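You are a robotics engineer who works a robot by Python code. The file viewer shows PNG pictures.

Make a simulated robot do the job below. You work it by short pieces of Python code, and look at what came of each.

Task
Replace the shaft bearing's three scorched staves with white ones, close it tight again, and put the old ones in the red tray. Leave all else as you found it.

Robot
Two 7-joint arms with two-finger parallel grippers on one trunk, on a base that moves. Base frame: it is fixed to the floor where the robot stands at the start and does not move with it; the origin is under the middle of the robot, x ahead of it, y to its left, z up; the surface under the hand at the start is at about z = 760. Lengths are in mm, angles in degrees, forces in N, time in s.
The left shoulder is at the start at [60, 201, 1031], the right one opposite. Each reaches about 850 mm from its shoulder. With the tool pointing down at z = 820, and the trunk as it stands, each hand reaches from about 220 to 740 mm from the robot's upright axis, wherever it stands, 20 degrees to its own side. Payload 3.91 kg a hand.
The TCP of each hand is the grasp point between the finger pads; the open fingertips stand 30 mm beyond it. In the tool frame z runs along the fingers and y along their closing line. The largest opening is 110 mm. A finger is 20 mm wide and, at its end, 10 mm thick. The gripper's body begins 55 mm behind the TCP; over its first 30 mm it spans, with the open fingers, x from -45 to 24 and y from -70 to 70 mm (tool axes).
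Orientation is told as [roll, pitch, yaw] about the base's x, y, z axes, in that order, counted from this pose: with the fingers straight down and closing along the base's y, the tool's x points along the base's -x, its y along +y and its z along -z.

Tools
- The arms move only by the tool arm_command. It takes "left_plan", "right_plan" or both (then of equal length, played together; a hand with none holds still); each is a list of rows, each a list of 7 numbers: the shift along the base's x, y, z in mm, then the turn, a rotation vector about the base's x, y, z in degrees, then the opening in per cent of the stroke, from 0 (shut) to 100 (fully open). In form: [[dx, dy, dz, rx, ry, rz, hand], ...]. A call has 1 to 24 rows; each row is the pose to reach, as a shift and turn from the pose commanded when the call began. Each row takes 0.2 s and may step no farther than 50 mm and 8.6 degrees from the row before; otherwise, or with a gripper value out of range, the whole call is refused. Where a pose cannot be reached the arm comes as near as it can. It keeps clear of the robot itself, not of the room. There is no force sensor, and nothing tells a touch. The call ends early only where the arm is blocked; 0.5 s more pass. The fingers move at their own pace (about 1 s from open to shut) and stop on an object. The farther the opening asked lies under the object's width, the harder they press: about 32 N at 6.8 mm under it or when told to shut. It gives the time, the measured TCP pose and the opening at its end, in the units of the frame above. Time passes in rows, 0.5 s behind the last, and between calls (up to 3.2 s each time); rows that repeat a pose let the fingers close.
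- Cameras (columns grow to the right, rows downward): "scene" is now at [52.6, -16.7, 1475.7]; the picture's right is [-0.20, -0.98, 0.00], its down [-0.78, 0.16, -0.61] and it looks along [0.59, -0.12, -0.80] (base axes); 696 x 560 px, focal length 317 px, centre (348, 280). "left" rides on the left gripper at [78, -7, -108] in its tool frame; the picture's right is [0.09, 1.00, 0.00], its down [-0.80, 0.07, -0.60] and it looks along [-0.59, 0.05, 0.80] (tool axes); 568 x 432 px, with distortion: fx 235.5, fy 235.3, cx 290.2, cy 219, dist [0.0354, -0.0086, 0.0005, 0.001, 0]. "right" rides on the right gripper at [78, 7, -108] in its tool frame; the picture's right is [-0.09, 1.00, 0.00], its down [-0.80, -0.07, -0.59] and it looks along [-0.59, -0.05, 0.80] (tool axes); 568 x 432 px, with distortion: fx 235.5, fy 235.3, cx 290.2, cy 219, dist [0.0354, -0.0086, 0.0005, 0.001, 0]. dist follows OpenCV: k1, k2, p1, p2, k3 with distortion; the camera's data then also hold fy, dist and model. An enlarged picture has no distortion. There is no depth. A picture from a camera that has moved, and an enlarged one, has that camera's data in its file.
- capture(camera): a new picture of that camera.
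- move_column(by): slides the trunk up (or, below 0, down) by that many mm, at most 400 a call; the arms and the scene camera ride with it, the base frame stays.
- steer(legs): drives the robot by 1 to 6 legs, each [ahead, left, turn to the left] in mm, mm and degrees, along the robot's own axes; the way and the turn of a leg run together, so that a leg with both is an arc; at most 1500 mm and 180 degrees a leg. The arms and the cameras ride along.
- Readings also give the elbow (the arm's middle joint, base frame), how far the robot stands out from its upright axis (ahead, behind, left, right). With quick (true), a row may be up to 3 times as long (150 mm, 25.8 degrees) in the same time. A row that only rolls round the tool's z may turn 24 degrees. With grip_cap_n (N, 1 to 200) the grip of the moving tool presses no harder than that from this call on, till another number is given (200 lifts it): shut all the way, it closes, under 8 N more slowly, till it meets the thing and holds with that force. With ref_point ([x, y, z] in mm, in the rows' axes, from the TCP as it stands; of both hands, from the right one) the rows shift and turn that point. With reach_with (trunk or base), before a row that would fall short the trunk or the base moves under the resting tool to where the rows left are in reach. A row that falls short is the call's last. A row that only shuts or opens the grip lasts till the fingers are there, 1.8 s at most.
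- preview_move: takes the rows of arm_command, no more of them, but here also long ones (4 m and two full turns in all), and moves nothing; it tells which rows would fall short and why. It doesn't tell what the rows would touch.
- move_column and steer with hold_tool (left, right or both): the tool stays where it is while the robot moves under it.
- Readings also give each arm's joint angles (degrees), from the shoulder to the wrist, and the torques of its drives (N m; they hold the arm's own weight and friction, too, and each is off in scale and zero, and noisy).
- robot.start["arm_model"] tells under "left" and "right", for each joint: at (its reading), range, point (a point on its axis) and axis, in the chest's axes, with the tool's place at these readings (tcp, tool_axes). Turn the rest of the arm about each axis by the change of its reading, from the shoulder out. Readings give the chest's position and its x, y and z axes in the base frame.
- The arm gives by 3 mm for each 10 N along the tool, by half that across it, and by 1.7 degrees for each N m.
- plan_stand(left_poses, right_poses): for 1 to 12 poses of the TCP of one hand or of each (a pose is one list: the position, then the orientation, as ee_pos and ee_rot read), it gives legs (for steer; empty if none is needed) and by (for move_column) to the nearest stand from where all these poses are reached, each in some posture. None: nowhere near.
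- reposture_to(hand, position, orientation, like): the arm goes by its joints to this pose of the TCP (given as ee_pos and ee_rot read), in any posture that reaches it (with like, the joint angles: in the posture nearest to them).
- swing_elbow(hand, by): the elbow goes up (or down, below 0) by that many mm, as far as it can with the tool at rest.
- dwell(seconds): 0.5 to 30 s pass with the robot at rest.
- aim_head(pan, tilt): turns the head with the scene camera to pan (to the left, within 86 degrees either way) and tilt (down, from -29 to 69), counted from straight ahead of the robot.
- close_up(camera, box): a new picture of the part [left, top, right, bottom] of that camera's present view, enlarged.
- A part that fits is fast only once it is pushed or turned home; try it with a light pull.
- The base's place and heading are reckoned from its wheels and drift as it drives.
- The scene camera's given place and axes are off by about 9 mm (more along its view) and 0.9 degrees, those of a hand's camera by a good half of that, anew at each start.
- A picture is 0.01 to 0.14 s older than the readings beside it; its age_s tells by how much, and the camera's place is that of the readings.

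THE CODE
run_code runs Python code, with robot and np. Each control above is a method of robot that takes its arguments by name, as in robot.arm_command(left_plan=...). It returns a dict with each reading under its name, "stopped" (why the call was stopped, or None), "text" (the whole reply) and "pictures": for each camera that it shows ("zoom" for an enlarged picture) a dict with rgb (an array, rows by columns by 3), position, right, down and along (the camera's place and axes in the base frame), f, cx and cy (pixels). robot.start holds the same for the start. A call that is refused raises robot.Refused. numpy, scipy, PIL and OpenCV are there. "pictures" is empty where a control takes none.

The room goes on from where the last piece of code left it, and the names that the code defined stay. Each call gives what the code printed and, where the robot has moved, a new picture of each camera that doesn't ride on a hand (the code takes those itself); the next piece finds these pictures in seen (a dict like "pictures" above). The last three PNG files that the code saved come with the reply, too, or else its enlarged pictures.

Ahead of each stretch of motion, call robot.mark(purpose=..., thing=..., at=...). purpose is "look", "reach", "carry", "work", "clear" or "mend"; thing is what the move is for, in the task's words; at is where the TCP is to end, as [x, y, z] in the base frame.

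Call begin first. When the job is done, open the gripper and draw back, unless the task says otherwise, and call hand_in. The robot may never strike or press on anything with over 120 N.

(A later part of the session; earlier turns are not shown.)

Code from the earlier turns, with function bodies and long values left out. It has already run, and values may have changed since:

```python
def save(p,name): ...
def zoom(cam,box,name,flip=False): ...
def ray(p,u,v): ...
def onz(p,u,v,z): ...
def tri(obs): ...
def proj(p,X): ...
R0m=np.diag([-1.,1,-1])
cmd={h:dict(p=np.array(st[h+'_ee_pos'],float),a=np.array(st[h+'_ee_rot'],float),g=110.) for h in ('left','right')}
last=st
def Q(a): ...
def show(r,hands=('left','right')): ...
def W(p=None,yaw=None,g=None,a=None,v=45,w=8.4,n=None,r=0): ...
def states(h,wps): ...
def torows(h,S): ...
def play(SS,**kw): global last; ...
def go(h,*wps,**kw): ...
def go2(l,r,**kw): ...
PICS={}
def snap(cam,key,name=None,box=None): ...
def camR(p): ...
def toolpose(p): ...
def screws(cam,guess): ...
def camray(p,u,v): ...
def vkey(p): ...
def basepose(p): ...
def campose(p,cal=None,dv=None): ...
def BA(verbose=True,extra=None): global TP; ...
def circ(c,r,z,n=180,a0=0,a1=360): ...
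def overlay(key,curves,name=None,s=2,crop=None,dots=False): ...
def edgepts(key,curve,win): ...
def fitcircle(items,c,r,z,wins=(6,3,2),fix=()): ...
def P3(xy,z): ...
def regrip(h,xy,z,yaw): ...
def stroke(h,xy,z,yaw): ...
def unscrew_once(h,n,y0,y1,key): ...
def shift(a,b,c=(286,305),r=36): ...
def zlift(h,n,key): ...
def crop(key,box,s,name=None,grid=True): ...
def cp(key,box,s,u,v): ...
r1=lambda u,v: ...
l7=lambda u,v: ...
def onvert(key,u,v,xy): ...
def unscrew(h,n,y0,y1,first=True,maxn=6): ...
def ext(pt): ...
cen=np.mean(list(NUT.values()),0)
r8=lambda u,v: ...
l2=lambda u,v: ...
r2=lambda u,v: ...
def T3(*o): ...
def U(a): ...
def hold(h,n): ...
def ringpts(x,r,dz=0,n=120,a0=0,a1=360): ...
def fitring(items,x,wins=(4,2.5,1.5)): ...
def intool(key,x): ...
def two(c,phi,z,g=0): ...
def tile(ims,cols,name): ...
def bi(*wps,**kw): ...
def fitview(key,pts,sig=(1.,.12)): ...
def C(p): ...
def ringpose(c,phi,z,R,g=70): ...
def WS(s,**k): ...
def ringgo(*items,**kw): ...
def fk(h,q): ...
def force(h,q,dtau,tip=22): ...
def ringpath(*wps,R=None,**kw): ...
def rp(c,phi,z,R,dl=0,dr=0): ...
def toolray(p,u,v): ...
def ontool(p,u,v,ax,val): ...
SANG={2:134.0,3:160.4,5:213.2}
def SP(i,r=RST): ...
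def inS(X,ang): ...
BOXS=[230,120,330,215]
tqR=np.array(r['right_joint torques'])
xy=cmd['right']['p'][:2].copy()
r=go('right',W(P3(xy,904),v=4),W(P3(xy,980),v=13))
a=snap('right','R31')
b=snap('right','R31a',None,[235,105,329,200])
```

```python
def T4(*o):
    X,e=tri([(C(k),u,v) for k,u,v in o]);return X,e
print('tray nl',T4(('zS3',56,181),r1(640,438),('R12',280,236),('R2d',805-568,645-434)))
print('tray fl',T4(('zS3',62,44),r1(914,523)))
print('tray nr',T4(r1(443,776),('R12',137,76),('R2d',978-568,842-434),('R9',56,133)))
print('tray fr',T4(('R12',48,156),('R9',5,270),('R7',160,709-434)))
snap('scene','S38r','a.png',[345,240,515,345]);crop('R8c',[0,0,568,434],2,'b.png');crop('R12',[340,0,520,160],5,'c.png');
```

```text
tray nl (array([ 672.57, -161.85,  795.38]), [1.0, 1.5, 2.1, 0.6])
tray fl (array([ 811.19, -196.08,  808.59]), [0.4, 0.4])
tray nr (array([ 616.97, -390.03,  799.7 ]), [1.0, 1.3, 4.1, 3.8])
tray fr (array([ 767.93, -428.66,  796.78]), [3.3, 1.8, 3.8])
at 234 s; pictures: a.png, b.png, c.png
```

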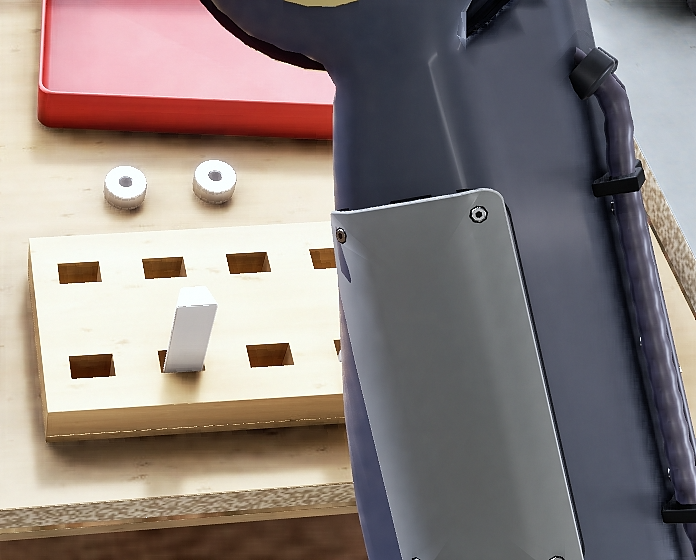

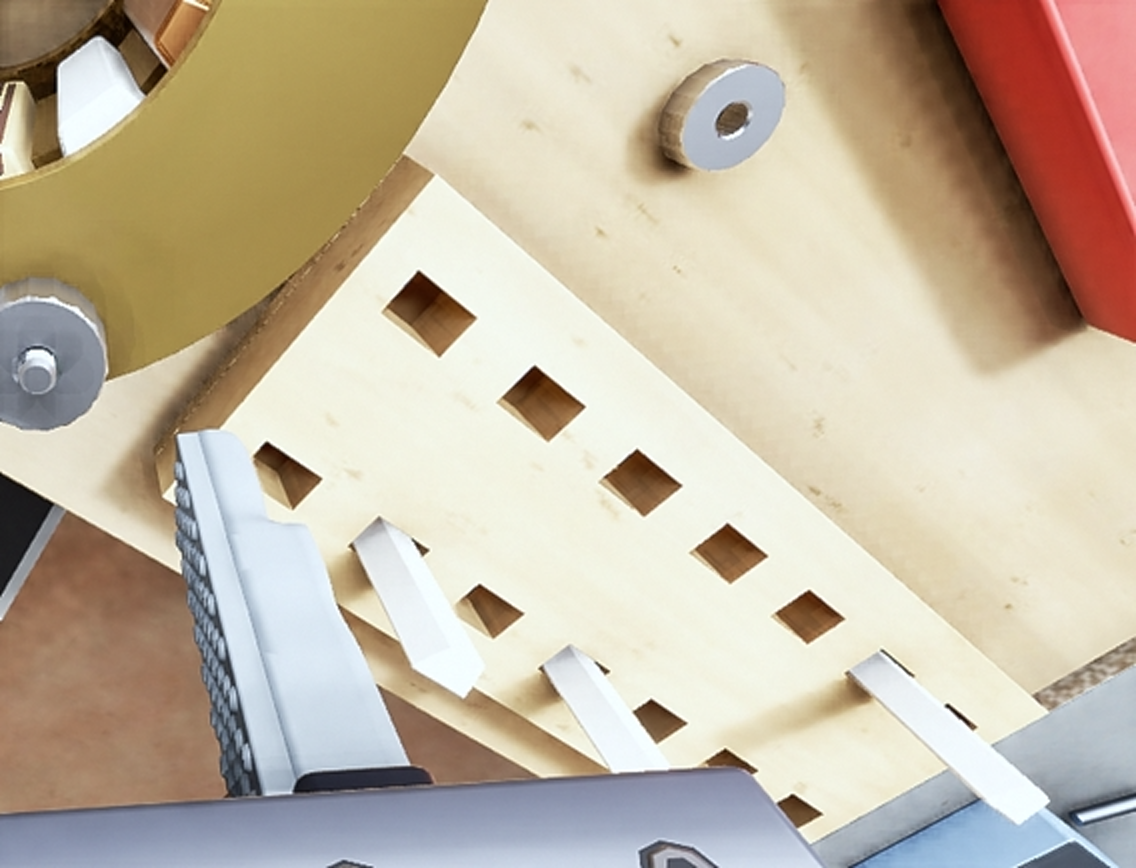

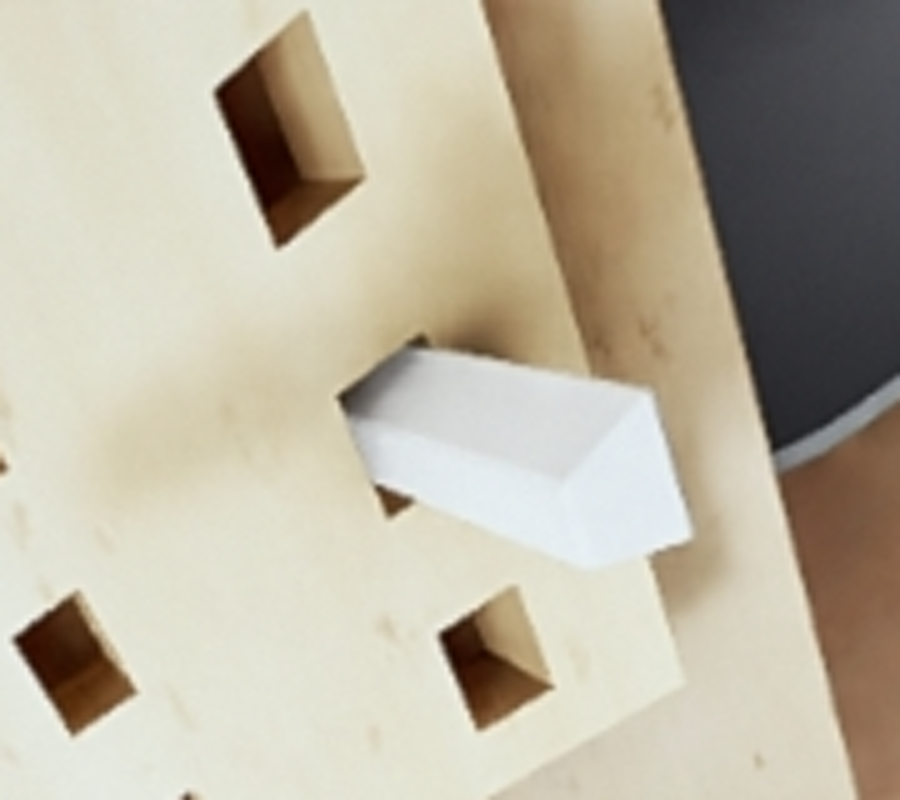

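```python
r12=lambda u,v:cp('R12',[340,0],5,u,v)
A_bl=T4(r12(693,538),('R8c',412/2,666/2),('S38r',176,305),('zS3',185,381));A_br=T4(r12(652,390),('R8c',465/2,697/2),('S38r',217,304),('zS3',222,379));print(A_bl,A_br)
print('A fr',T4(r12(563,482),('R8c',485/2,665/2),('S38r',206,287)),'A fl',T4(r12(592,568),('S38r',181,288)))
print('C bl',T4(('R8c',985/2,800/2),('R0f1',228,234),('zS3',502,271)),'C br',T4(('R8c',1018/2,825/2),('R0f1',132,233),('zS3',540,269)))
for n,uvs in dict(A=[(185,381),(222,379)],B=[(361,370),(401,368)],C=[(502,271),(540,269)]).items(): print(n,[onz(C('zS3'),u,v,A_bl[0][2]) for u,v in uvs])
TRC=np.array([720.,-294.]);TA=-13.8
def tiltpose(tip,psi,tilt,L=110.,top=True):
    """stave's lower end at tip, pointing toward psi, tilt from upright; camera on the upper side"""
    yaw=psi+180 if top else psi;pitch=tilt if top else -tilt
    z=(Q([0,pitch,yaw]).as_matrix()@R0m)[:,2];return np.array(tip)-L*z,[0,pitch,yaw],z
for off in (-55,0,55):
    tip=P3(TRC+42*U(TA)+off*U(TA+90),774);p,a,z=tiltpose(tip,TA,55);print(tip,p,a,z)
    s=[np.r_[560,-100,1020,0,0,100,0],np.r_[p[0]-10,p[1],930,0,40,150,0],np.r_[p,a,0]]
    print(robot.preview_move(right_plan=torows('right',s))['text'])
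```

```text
(array([ 432.59, -185.25,  867.41]), [0.2, 0.7, 0.8, 0.7]) (array([ 429.59, -208.44,  867.17]), [0.2, 0.3, 0.2, 0.4])
A fr (array([ 442.5 , -205.7 ,  866.63]), [0.3, 0.4, 0.2]) A fl (array([ 444.19, -191.46,  867.44]), [0.0, 0.0])
C bl (array([ 474.63, -411.02,  867.41]), [0.4, 1.3, 1.0]) C br (array([ 471.66, -435.  ,  867.67]), [0.3, 0.9, 0.6])
A [array([ 432.12, -185.8 ,  867.41]), array([ 429.16, -208.03,  867.41])]
B [array([ 419.01, -292.56,  867.41]), array([ 415.66, -316.93,  867.41])]
C [array([ 474.42, -409.87,  867.41]), array([ 471.19, -434.75,  867.41])]
[ 747.67 -357.43  774.  ] [ 660.16 -335.94  837.09] [0, 55, 166.2] [ 0.8  -0.2  -0.57]
every row is in reach
[ 760.79 -304.02  774.  ] [ 673.28 -282.52  837.09] [0, 55, 166.2] [ 0.8  -0.2  -0.57]
every row is in reach
[ 773.91 -250.61  774.  ] [ 686.4  -229.11  837.09] [0, 55, 166.2] [ 0.8  -0.2  -0.57]
every row is in reach
at 234 s; pictures: scene
```

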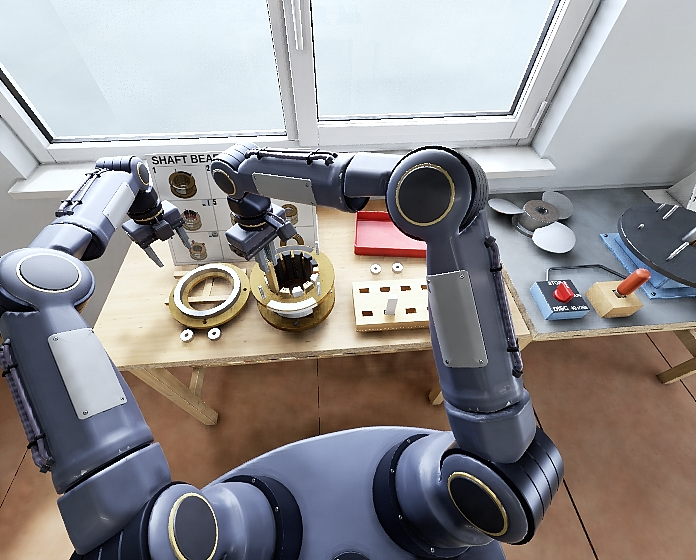

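```python
WH={'A':np.array([437.5,-197.7]),'B':np.array([423.8,-305.7]),'C':np.array([479.5,-423.7])};WYAW=82.7
def to_tray(off,psi=-30.):
    tip=P3(TRC+off*U(TA+90)+44*U(psi),775.5);p,a,z=tiltpose(tip,psi,55)
    robot.mark(purpose='carry',thing='scorched stave to the red tray',at=list(p))
    c=cmd['right'];y0=c['a'][2]
    r=go('right',W(P3(c['p'],1032),v=25,r=18),W([575,-135,1020],a=[0,12,y0+.55*(a[2]-y0)],r=60),W(p+[-12,6,70],a=[0,49,a[2]-4],r=25),W(p,a=a,v=16));show(r,['right'])
    return r
to_tray(-50)
snap('right','R32','a.png');snap('scene','S39','b.png',[335,185,475,300]);
```

```text
t 238.3 stopped None
right pos [668.8, -320.6, 839.5] rot [0.1, 55.1, 150.0] w 12.4 | cmd [ 668.14 -319.5   838.59] [  0.  55. 150.] 
   q [10.7, 55.3, 5.2, 88.2, -129.1, 41.2, -52.4] tq [-3.82, -21.35, 2.37, -3.78, -0.43, 0.27, -0.02]
at 238 s; pictures: scene, a.png, b.png
```

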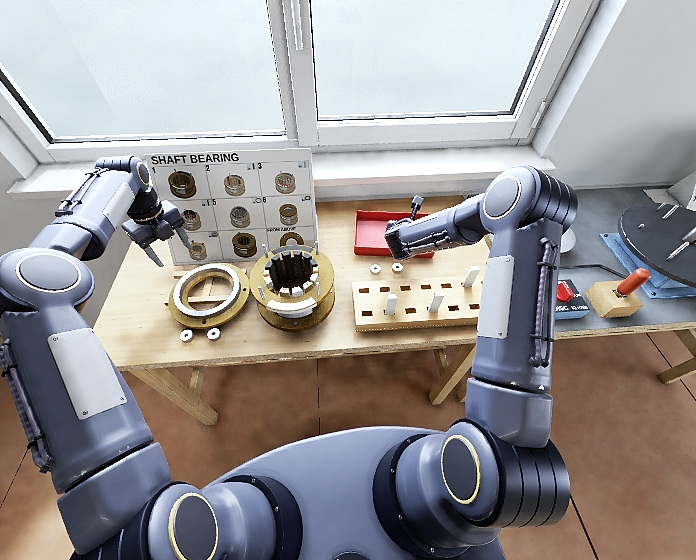

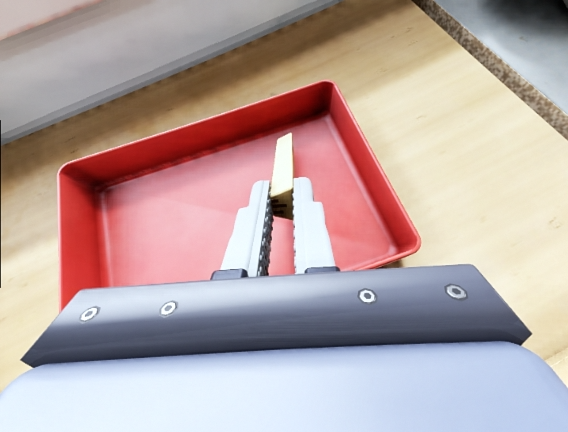

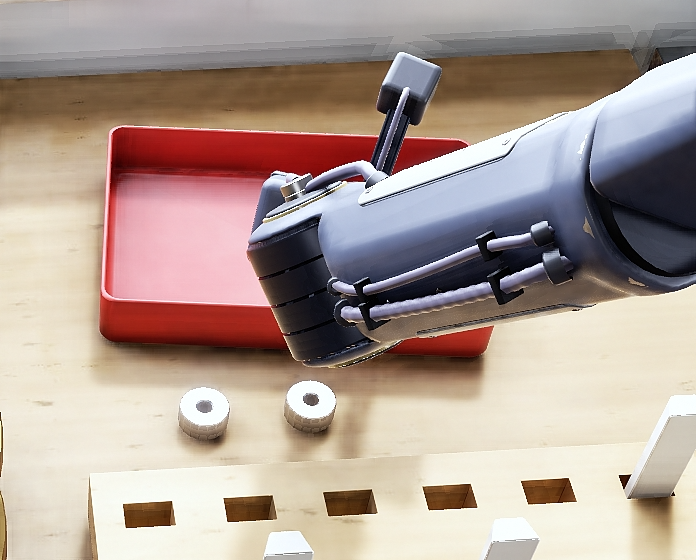

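```python
snap('scene','S40','c.png',[232,228,348,335])
def release_and_fetch(k,key):
    robot.mark(purpose='clear',thing='let go of the scorched stave',at=list(cmd['right']['p']+[-25,10,50]))
    r=go('right',W(g=26));p=cmd['right']['p'].copy();a=cmd['right']['a'].copy()
    snap('right',key+'t')
    robot.mark(purpose='reach',thing='white stave in the rack',at=list(P3(WH[k],883)))
    r=go('right',W(p+[-22,10,55],a=a+[0,-7,-6],v=25,r=25),W(P3(WH[k]+[8,0],960),a=[0,0,WYAW],r=30),W(P3(WH[k],915),v=18));show(r,['right'])
    snap('right',key);snap('right',key+'a',None,[235,110,329,200])
    box=np.array([[WH[k]+U(WYAW+90)*dy+U(WYAW)*dx] for dy,dx in ((6.5,12),(6.5,-12),(-6.5,-7.3),(-6.5,7.3),(6.5,12))])[:,0]
    tile([PICS[key+'t']['rgb'],overlay(key+'a',[np.c_[box,[867.3]*5]],s=1)],2,'a.png')
release_and_fetch('A','R33')
```

```text
t 242.3 stopped None
right pos [437.8, -197.7, 916.3] rot [-0.1, -0.1, 82.7] w 25.9 | cmd [ 437.5 -197.7  915. ] [ 0.   0.  82.7] 
   q [11.6, 28.3, 21.4, 107.5, -37.5, 55.0, -50.6] tq [-2.99, -15.34, 2.48, -4.81, -0.31, -0.09, -0.08]
at 242 s; pictures: scene, c.png, a.png
```

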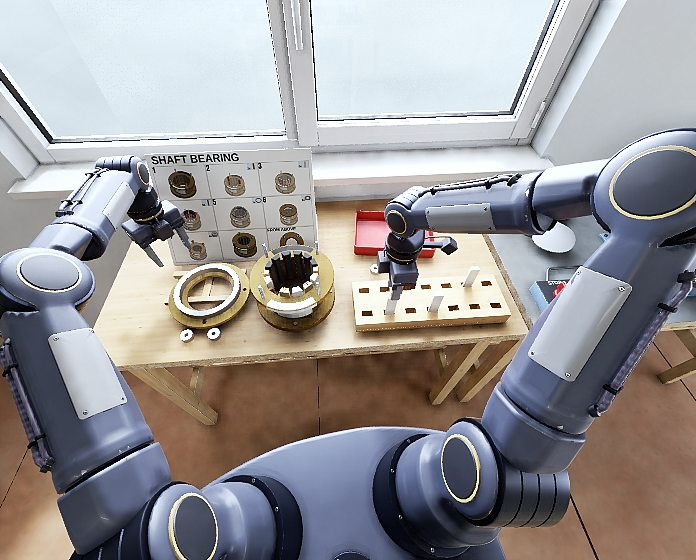

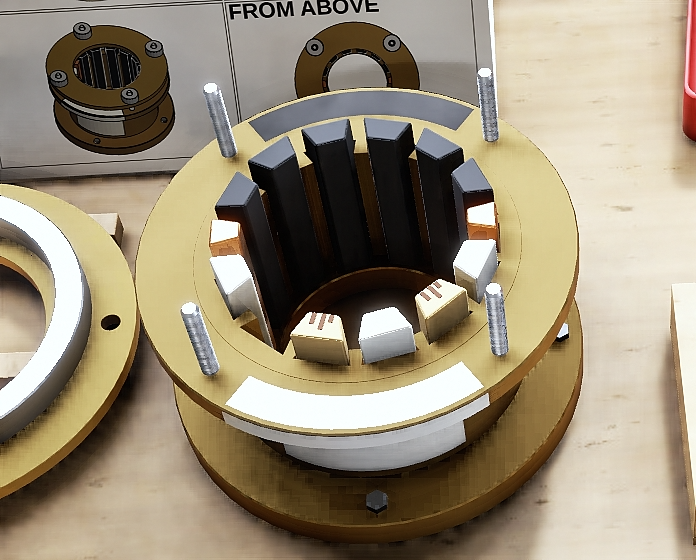

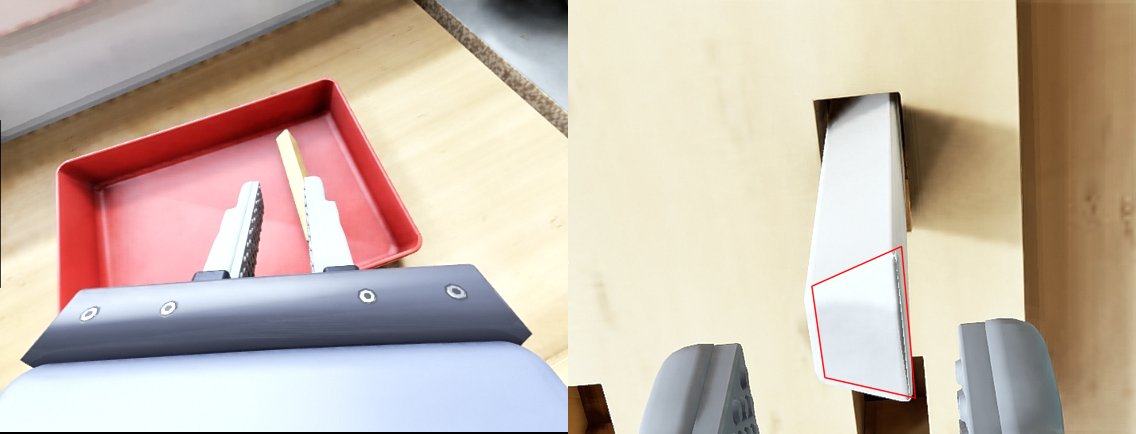

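```python
def pick_white(k,i,key,d=(0,0),zh=1003):
    r=go('right',W(P3(WH[k]+d,883),v=11),W(g=0));show(r,['right'])
    snap('right',key+'g',None,[235,120,329,215])
    robot.mark(purpose='carry',thing='white stave to its slot in the bearing',at=list(P3(SP(i),893.5)))
    y=SANG[i]-90;w=WH[k]+d
    r=go('right',W(P3(w,915),v=12,r=5),W(P3(w,1035),v=35,r=45),W(P3(SP(i),1035),yaw=y,v=45,r=22),W(P3(SP(i),zh),v=14));show(r,['right'])
    snap('right',key);snap('right',key+'a',None,[235,95,329,200]);snap('scene',key+'s',None,[232,215,348,320])
pick_white('A',2,'R34',d=(.4,0))
tile([PICS['R34g']['rgb'],PICS['R34']['rgb']],2,'a.png');crop('R34a',[150,0,450,434],2.4,'b.png');save(PICS['R34s'],'c.png')
```

```text
t 244.1 stopped None
right pos [437.6, -196.1, 882.1] rot [0.0, -0.1, 82.7] w 12.9 | cmd [ 437.9 -197.7  883. ] [ 0.   0.  82.7] 
   q [11.5, 31.9, 19.3, 108.8, -40.5, 50.3, -48.5] tq [-3.33, -16.55, 2.81, -4.21, -0.23, 0.05, -0.06]
t 247.4 stopped None
right pos [510.8, 68.7, 1003.8] rot [0.1, -0.1, 44.0] w 12.9 | cmd [ 511.23   67.66 1003.  ] [ 0.  0. 44.] 
   q [-25.2, 52.8, 19.5, 63.9, -31.3, 80.2, 4.4] tq [-3.67, -22.15, 2.51, -5.52, -0.29, -0.08, -0.06]
at 247 s; pictures: scene, a.png, b.png, c.png
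```

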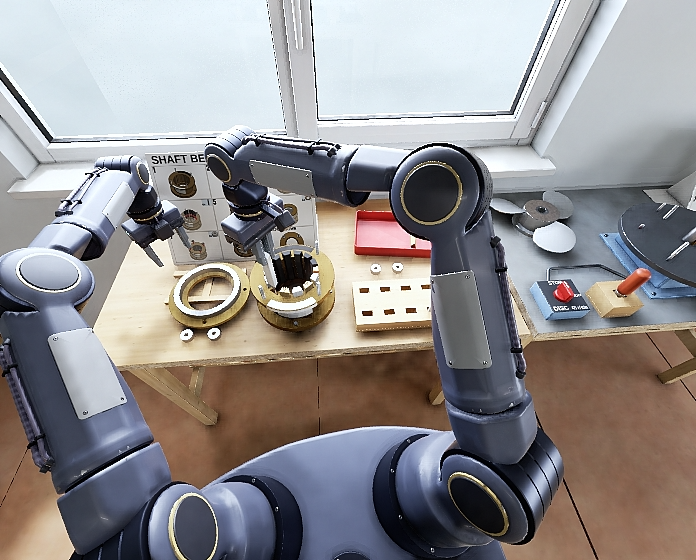

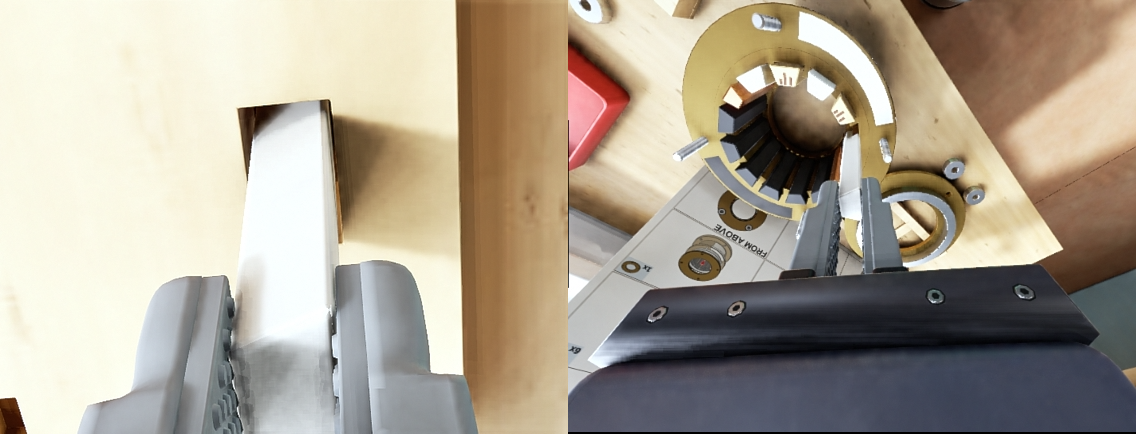

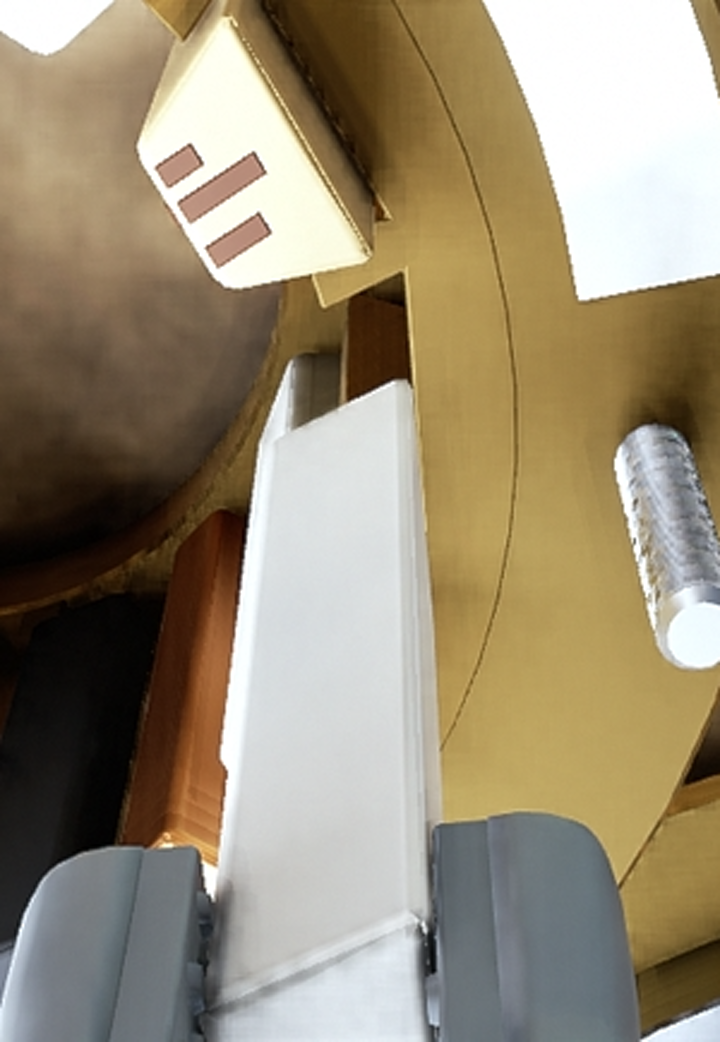

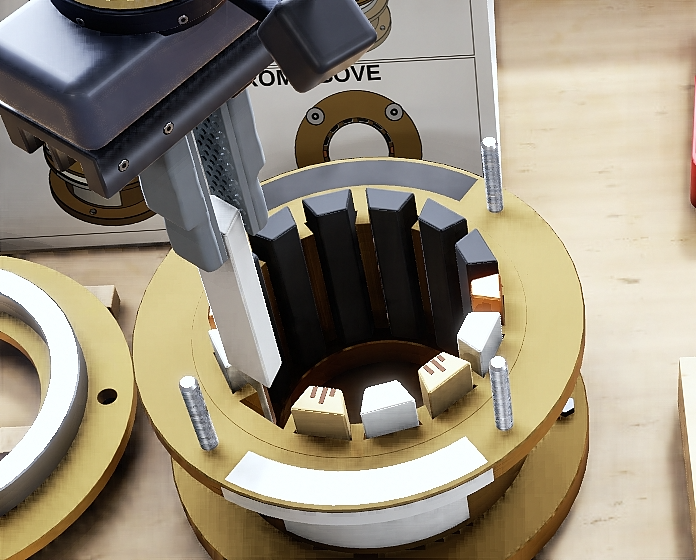

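```python
def align(key,box,s,low_b,low_f,top_b,slot_b,slot_r,ztop):
    p=PICS[key];C(key);f=lambda uv:(box[0]+uv[0]/s,box[1]+uv[1]/s)
    zt=basepose(p)[0][2]
    lb=ontool(p,*f(low_b),2,ztop+96);lf=ontool(p,*f(low_f),2,ztop+96);sb=ontool(p,*f(slot_b),2,zt-860);sr=ontool(p,*f(slot_r),2,zt-860)
    print('tcp z',round(zt,1),'top',ontool(p,*f(top_b),2,ztop) if top_b else None,'\n low back',lb,'low face',lf,'\n slot back',sb,'rib',sr,'\n slot-low',sb-lb)
    return sb-lb
align('R34a',[150,0],2.4,(406,379),(275,437),(417,914),(408,268),(324,307),15.1)
crop('R31a',[230,60,380,210],6,'a.png')
```

```text
tcp z 1003.8 top [11.48  6.26 15.1 ] 
 low back [ 11.6    6.27 111.1 ] low face [  7.64  -5.81 111.1 ] 
 slot back [ 12.5    6.76 143.8 ] rib [  9.57  -1.91 143.8 ] 
 slot-low [ 0.89  0.49 32.7 ]
at 247 s; pictures: a.png
```

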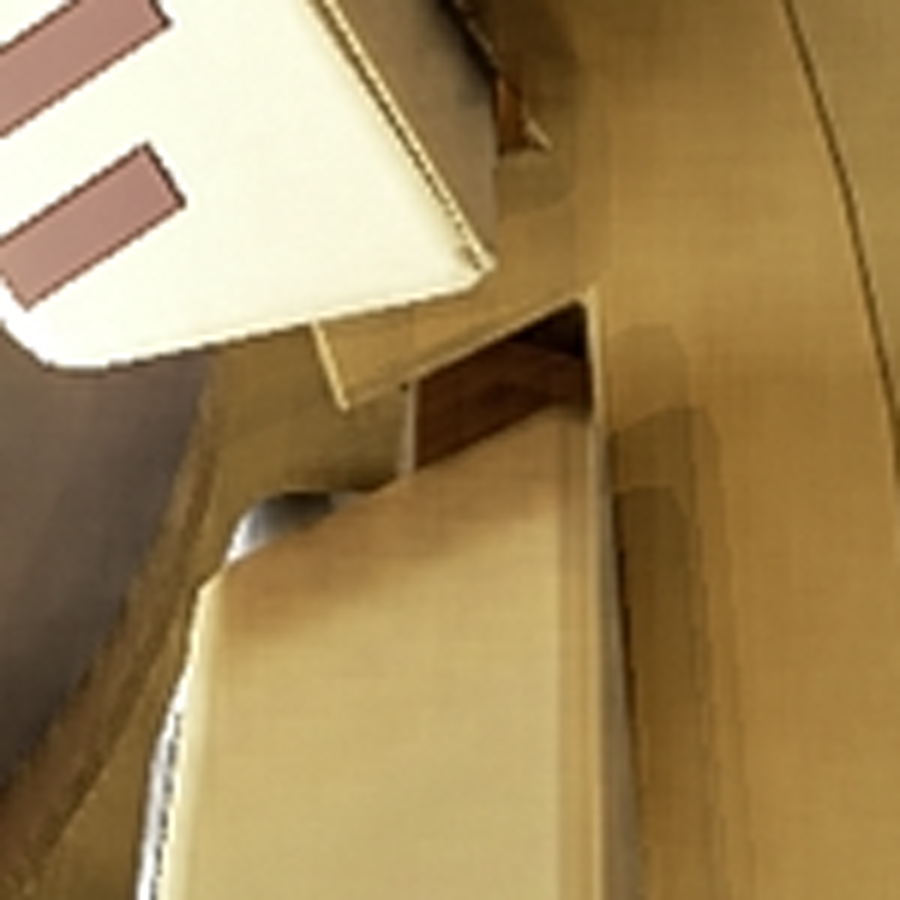

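```python
align('R31a',[230,60],6,(590,403),(205,587),None,(595,287),(345,408),14.5)
def toolshift(h,dx,dy):
    Rt=Q(cmd[h]['a']).as_matrix()@R0m;return Rt@np.array([dx,dy,0.])
xy=(cmd['right']['p']+toolshift('right',-.5,-.6))[:2]
r=go('right',W(P3(xy,974.5),v=10));show(r,['right'])
snap('right','R35a',None,[235,95,329,200]);crop('R35a',[220,80,370,230],6,'a.png');tqR=np.array(r['right_joint torques'])
```

```text
tcp z 980.6 top None 
 low back [ 12.1    7.32 110.5 ] low face [  7.46  -5.54 110.5 ] 
 slot back [ 12.8    7.65 120.58] rib [  9.68  -0.96 120.58] 
 slot-low [ 0.7   0.33 10.08]
t 248.4 stopped None
right pos [511.6, 68.3, 975.6] rot [0.1, -0.1, 44.2] w 12.9 | cmd [512.01  67.58 974.5 ] [ 0.  0. 44.] 
   q [-24.4, 54.4, 18.7, 66.3, -31.9, 76.3, 4.9] tq [-3.79, -22.25, 2.64, -5.89, -0.25, -0.05, -0.07]
at 248 s; pictures: scene, a.png
```

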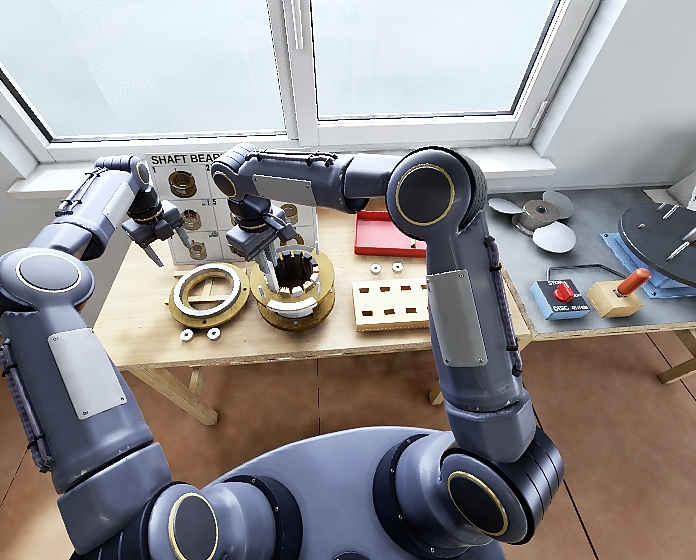

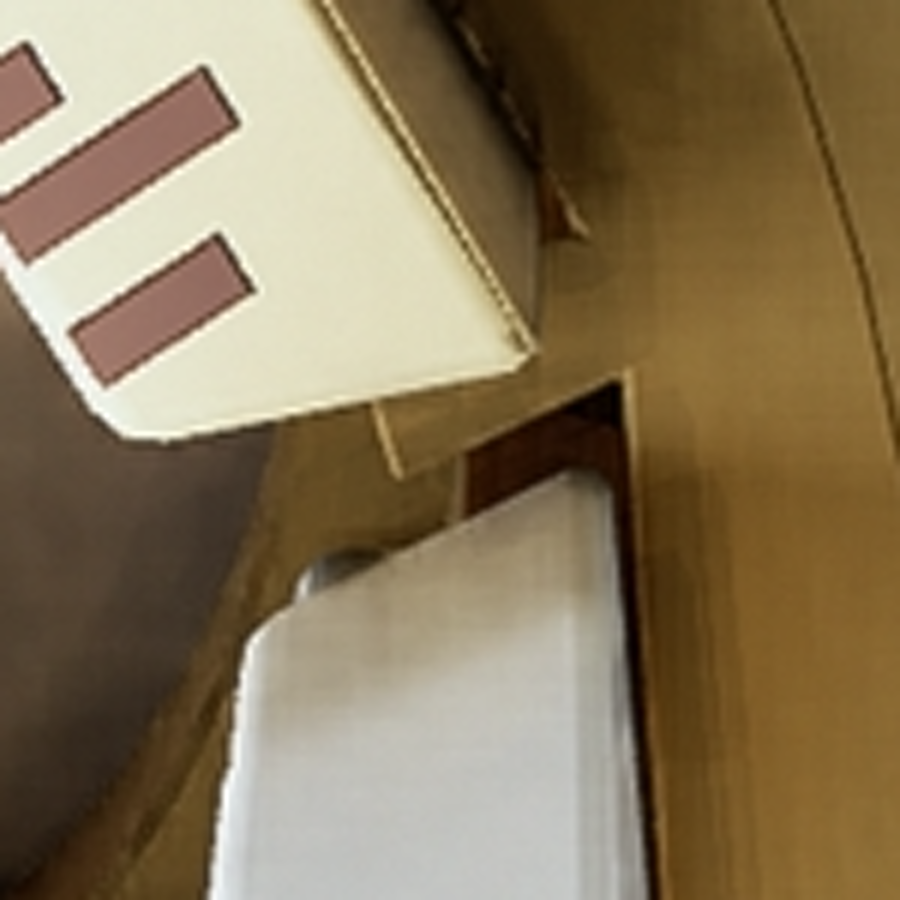

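```python
align('R35a',[220,80],6,(600,462),(255,635),None,(630,370),(400,478),15.1)
def fz(h,t0): return force(h,last[h+'_joint angles'],np.array(last[h+'_joint torques'])-t0)
def insert(i,zhome):
    xy=cmd['right']['p'][:2].copy();t0=np.array(last['right_joint torques'])
    robot.mark(purpose='work',thing='slide the white stave into its slot',at=list(P3(xy,zhome)))
    r=go('right',W(P3(xy,cmd['right']['p'][2]-11),v=3));show(r,['right']);F=fz('right',t0);dz=r['right_ee_pos'][2]-cmd['right']['p'][2];print('F',F,'dz',dz)
    if dz>3.2 or F[2]<-7: print('resistance');return False
    r=go('right',W(P3(xy,zhome+6),v=10),W(P3(xy,zhome-3),v=3));show(r,['right']);print('F',fz('right',t0))
    return True
insert(2,893.1)
snap('right','R36a','a.png',BOXS);snap('scene','S41','b.png',[232,215,348,320]);
```

```text
tcp z 975.3 top None 
 low back [ 11.79   6.43 111.1 ] low face [  6.89  -6.39 111.1 ] 
 slot back [ 13.61   7.69 115.33] rib [ 10.63  -0.85 115.33] 
 slot-low [1.83 1.26 4.23]
t 249.6 stopped None
right pos [512.0, 67.5, 963.8] rot [0.3, 0.3, 44.2] w 12.9 | cmd [512.01  67.58 963.5 ] [ 0.  0. 44.] 
   q [-24.0, 55.1, 18.4, 67.0, -32.0, 75.1, 5.0] tq [-4.07, -23.15, 3.03, -5.63, -0.43, -0.46, 0.0]
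F [ 1.37  0.99 -0.67] dz 0.2999999999999545
t 251.9 stopped None
right pos [510.9, 68.9, 893.2] rot [0.1, -0.2, 44.3] w 12.9 | cmd [512.01  67.58 890.1 ] [ 0.  0. 44.] 
   q [-22.5, 59.9, 16.1, 71.6, -34.1, 65.4, 6.7] tq [-3.65, -18.3, 1.48, -3.94, -0.32, -0.44, 0.01]
F [ 1.06  1.33 -9.03]
at 252 s; pictures: scene, a.png, b.png
```

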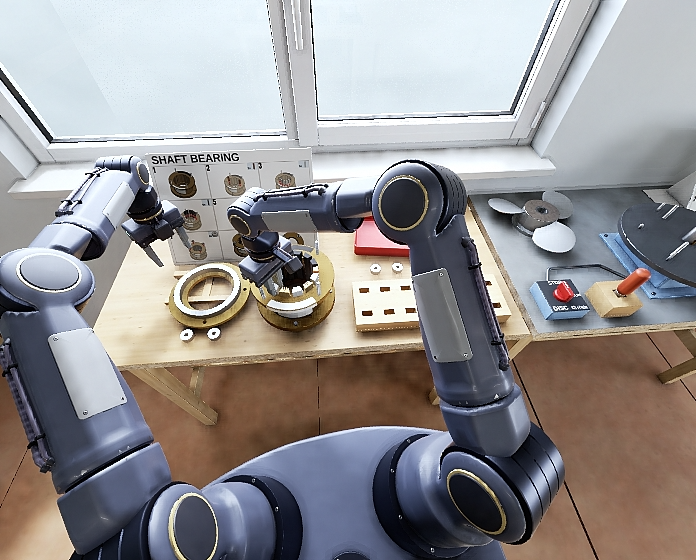

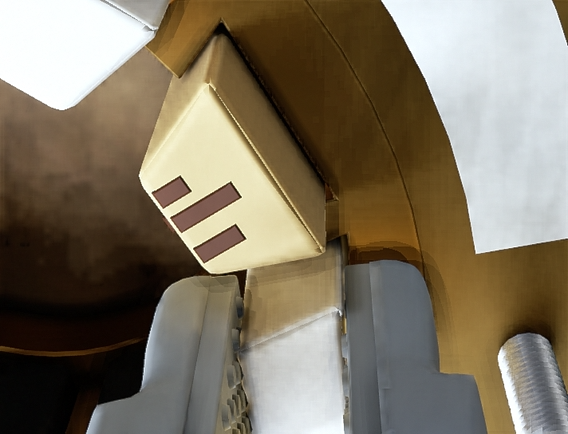

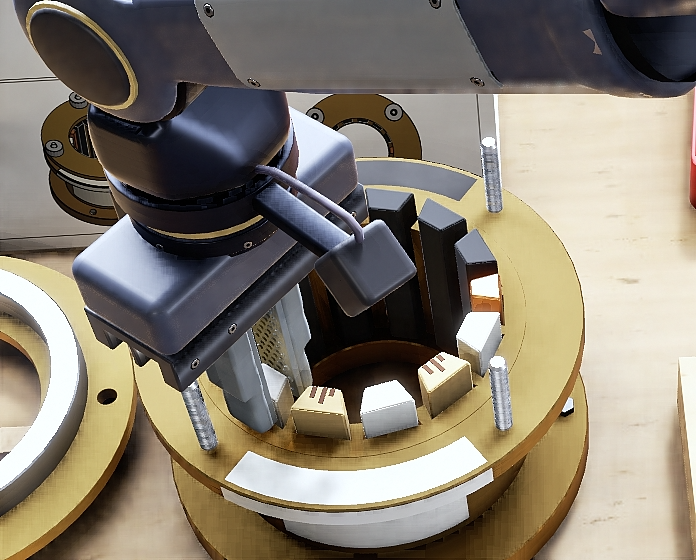

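```python
t0=np.array(last['right_joint torques']);xy=cmd['right']['p'][:2].copy()
robot.mark(purpose='work',thing='try the white stave with a light pull',at=list(P3(xy,895.5)))
r=go('right',W(P3(xy,895.5),n=2));show(r,['right']);print(fz('right',tqR))
snap('right','R37a',None,BOXS);tile([crop('R36a',[150,180,450,434],2),crop('R37a',[150,180,450,434],2)],2,'a.png')
```

```text
t 252.6 stopped None
right pos [511.7, 68.3, 894.8] rot [0.1, -0.2, 44.3] w 12.9 | cmd [512.01  67.58 895.5 ] [ 0.  0. 44.] 
   q [-22.6, 59.6, 16.1, 71.7, -34.0, 65.5, 6.7] tq [-4.5, -23.54, 2.93, -4.63, -0.21, -0.1, -0.01]
[-0.62  0.4  -0.81]
at 253 s; pictures: scene, a.png
```

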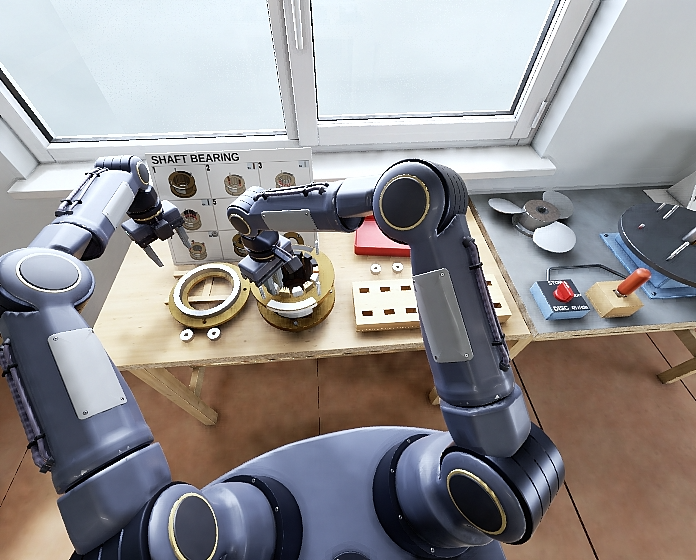

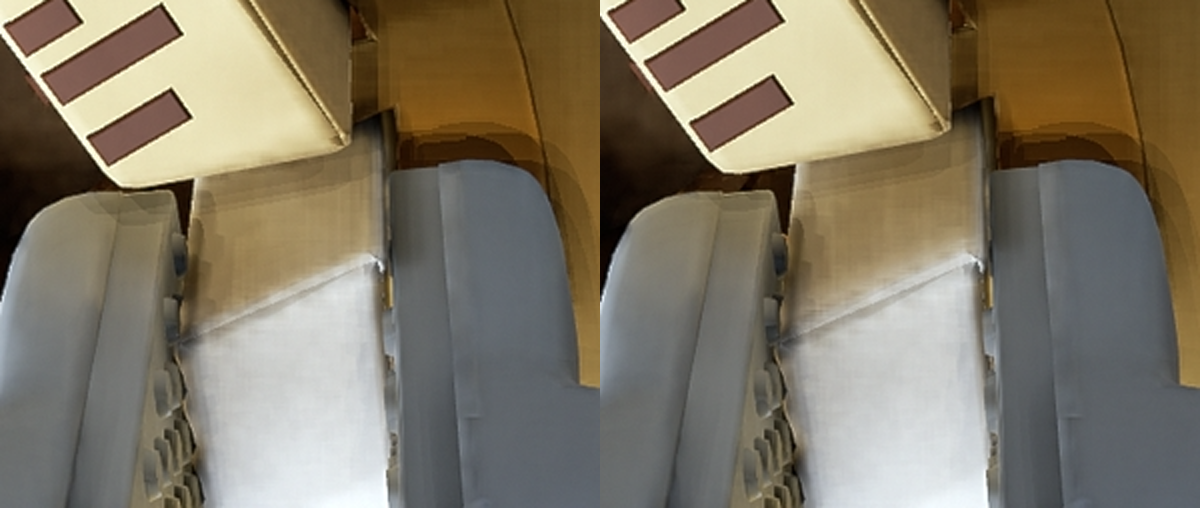

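```python
robot.mark(purpose='work',thing='press the white stave home',at=list(P3(xy,893)))
r=go('right',W(P3(xy,888),n=3));show(r,['right']);print(fz('right',tqR))
def next_old(i,key,d=(0.5,0)):
    xy=cmd['right']['p'][:2].copy()
    robot.mark(purpose='clear',thing='let go of the white stave',at=list(P3(xy,922)))
    r=go('right',W(P3(xy,893.5)),W(g=21))
    snap('right',key+'o',None,BOXS)
    robot.mark(purpose='reach',thing='next scorched stave',at=list(P3(SP(i),892.3)))
    n=np.linalg.norm(SP(i)-xy)
    r=go('right',W(P3(xy,924),v=14,r=8),W(P3(SP(i)+d,924),yaw=SANG[i]-90,v=14,r=8),W(P3(SP(i)+d,892.3),v=10),W(g=0));show(r,['right'])
    snap('right',key+'g',None,BOXS)
next_old(3,'R38')
t0=np.array(last['right_joint torques']);xy=cmd['right']['p'][:2].copy()
robot.mark(purpose='work',thing='pull the second scorched stave out',at=list(P3(xy,980)))
r=go('right',W(P3(xy,895.3),n=2));show(r,['right']);print(fz('right',t0))
snap('right','R39',None,BOXS);tile([PICS[k]['rgb'] for k in ('R38o','R38g','R39')],2,'a.png')
```

```text
t 253.3 stopped None
right pos [511.8, 67.9, 892.0] rot [0.2, -0.1, 44.3] w 12.9 | cmd [512.01  67.58 888.  ] [ 0.  0. 44.] 
   q [-22.6, 60.0, 16.0, 71.4, -33.9, 65.5, 6.6] tq [-2.94, -16.34, 1.21, -4.19, -0.39, -0.63, -0.05]
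[  2.07   1.79 -11.39]
t 256.9 stopped None
right pos [497.5, 46.2, 892.9] rot [0.0, 0.1, 70.3] w 12.6 | cmd [497.21  45.13 892.3 ] [ 0.   0.  70.4] 
   q [-17.7, 57.0, 21.2, 78.4, -39.2, 64.4, -16.0] tq [-4.03, -21.5, 3.4, -4.69, -0.18, -0.01, -0.03]
t 257.6 stopped None
right pos [498.0, 47.1, 894.0] rot [0.1, 0.0, 70.3] w 12.6 | cmd [497.21  45.13 895.3 ] [ 0.   0.  70.4] 
   q [-17.7, 56.8, 21.3, 78.2, -39.0, 64.8, -16.2] tq [-3.89, -22.1, 3.44, -5.19, -0.18, 0.09, -0.1]
[-0.08 -0.45  1.7 ]
at 258 s; pictures: scene, a.png
```

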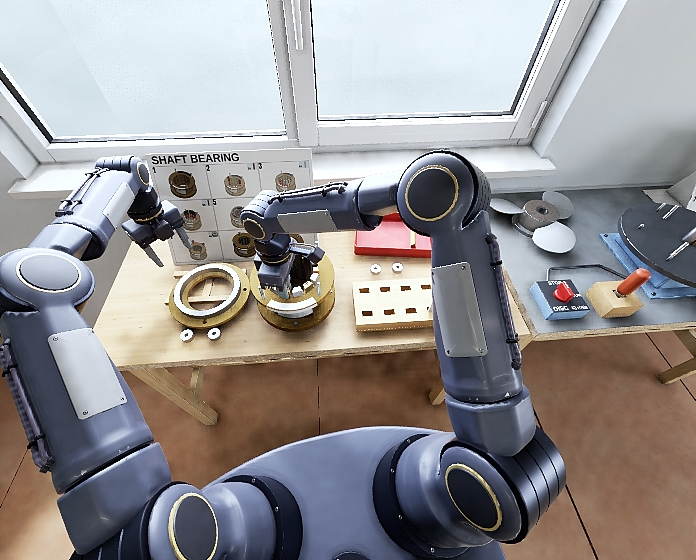

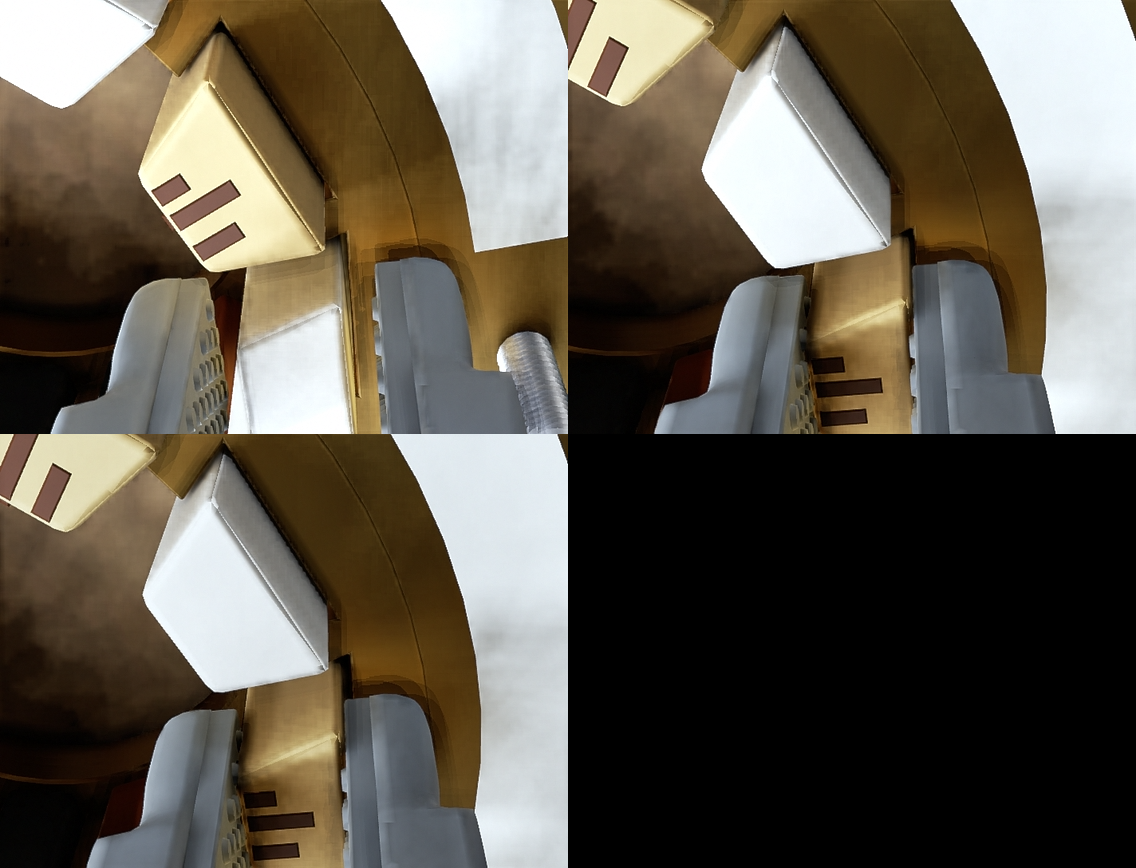

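```python
def pull_to_tray(off,psi=-30.):
    tip=P3(TRC+off*U(TA+90)+44*U(psi),775.);p,a,z=tiltpose(tip,psi,55)
    c=cmd['right'];y0=c['a'][2];xy=c['p'][:2].copy()
    r=go('right',W(P3(xy,905),v=5,r=2),W(P3(xy,985),v=14))
    if r['right_gripper_width']<11: raise RuntimeError('lost it')
    snap('right','out%d'%off,None,[235,95,329,200])
    robot.mark(purpose='carry',thing='scorched stave to the red tray',at=list(p))
    r=go('right',W(P3(xy,1034),v=25,r=18),W([570,-135,1020],a=[0,12,y0+.55*(a[2]-y0)],r=60),W(p+[-12,6,70],a=[0,49,a[2]-4],r=25),W(p,a=a,v=16));show(r,['right'])
pull_to_tray(0)
snap('right','R40','a.png');
```

```text
t 264.1 stopped None
right pos [680.0, -270.3, 838.2] rot [0.3, 54.8, 150.5] w 12.6 | cmd [ 680.07 -270.95  838.09] [  0.  55. 150.] 
   q [5.3, 58.3, 5.9, 85.6, -123.1, 44.4, -55.3] tq [-4.85, -22.26, 2.12, -4.34, -0.46, 0.44, -0.07]
at 264 s; pictures: scene, a.png
```

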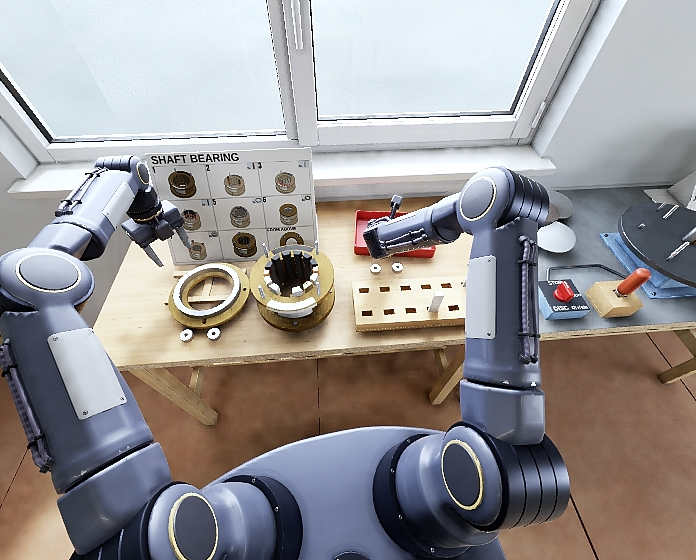

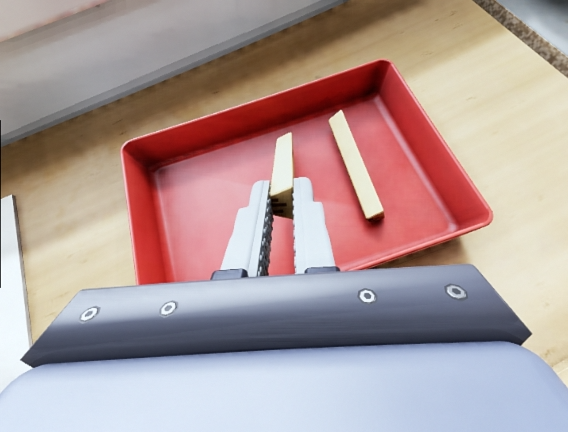

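```python
release_and_fetch('B','R41')
```

```text
t 268.2 stopped None
right pos [423.4, -306.1, 914.2] rot [0.2, 0.2, 82.9] w 25.9 | cmd [ 423.8 -305.7  915. ] [ 0.   0.  82.7] 
   q [25.7, 22.3, 18.9, 107.0, -34.1, 53.9, -70.1] tq [-2.84, -16.24, 2.34, -4.32, -0.24, 0.05, -0.05]
at 268 s; pictures: scene, a.png
```

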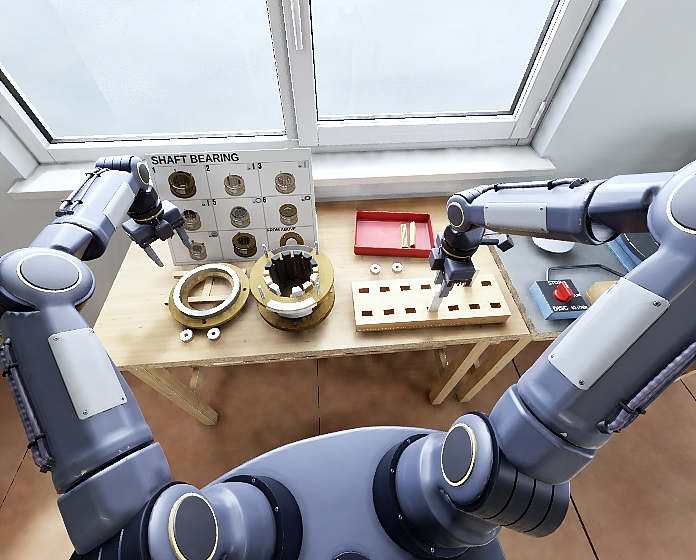

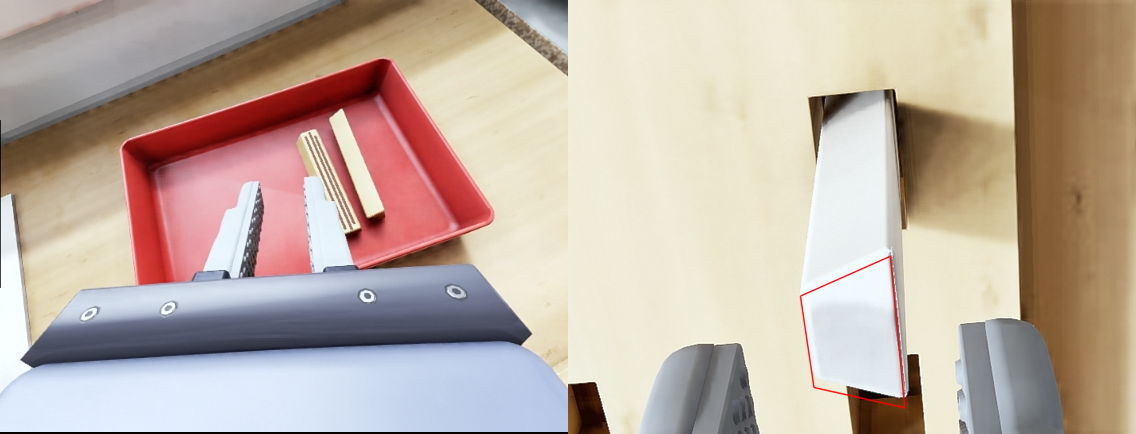

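```python
pick_white('B',3,'R42',d=np.array([.5,-.3]),zh=984)
crop('R42a',[200,60,380,434],2.8,'b.png');crop('R42a',[220,80,370,230],6,'a.png');
```

```text
t 269.8 stopped None
right pos [425.6, -306.4, 882.6] rot [0.3, 0.2, 82.9] w 12.9 | cmd [ 424.3 -306.   883. ] [ 0.   0.  82.7] 
   q [27.4, 26.6, 19.3, 108.1, -38.3, 49.8, -67.0] tq [-2.97, -16.56, 2.59, -4.31, -0.25, 0.01, -0.06]
t 274.3 stopped None
right pos [497.6, 46.5, 984.1] rot [0.0, 0.0, 70.3] w 12.9 | cmd [496.71  45.13 984.  ] [ 0.   0.  70.4] 
   q [-19.2, 50.7, 25.3, 72.5, -36.0, 76.7, -18.4] tq [-3.59, -21.59, 3.05, -4.99, -0.17, -0.09, -0.09]
at 274 s; pictures: scene, b.png, a.png
```

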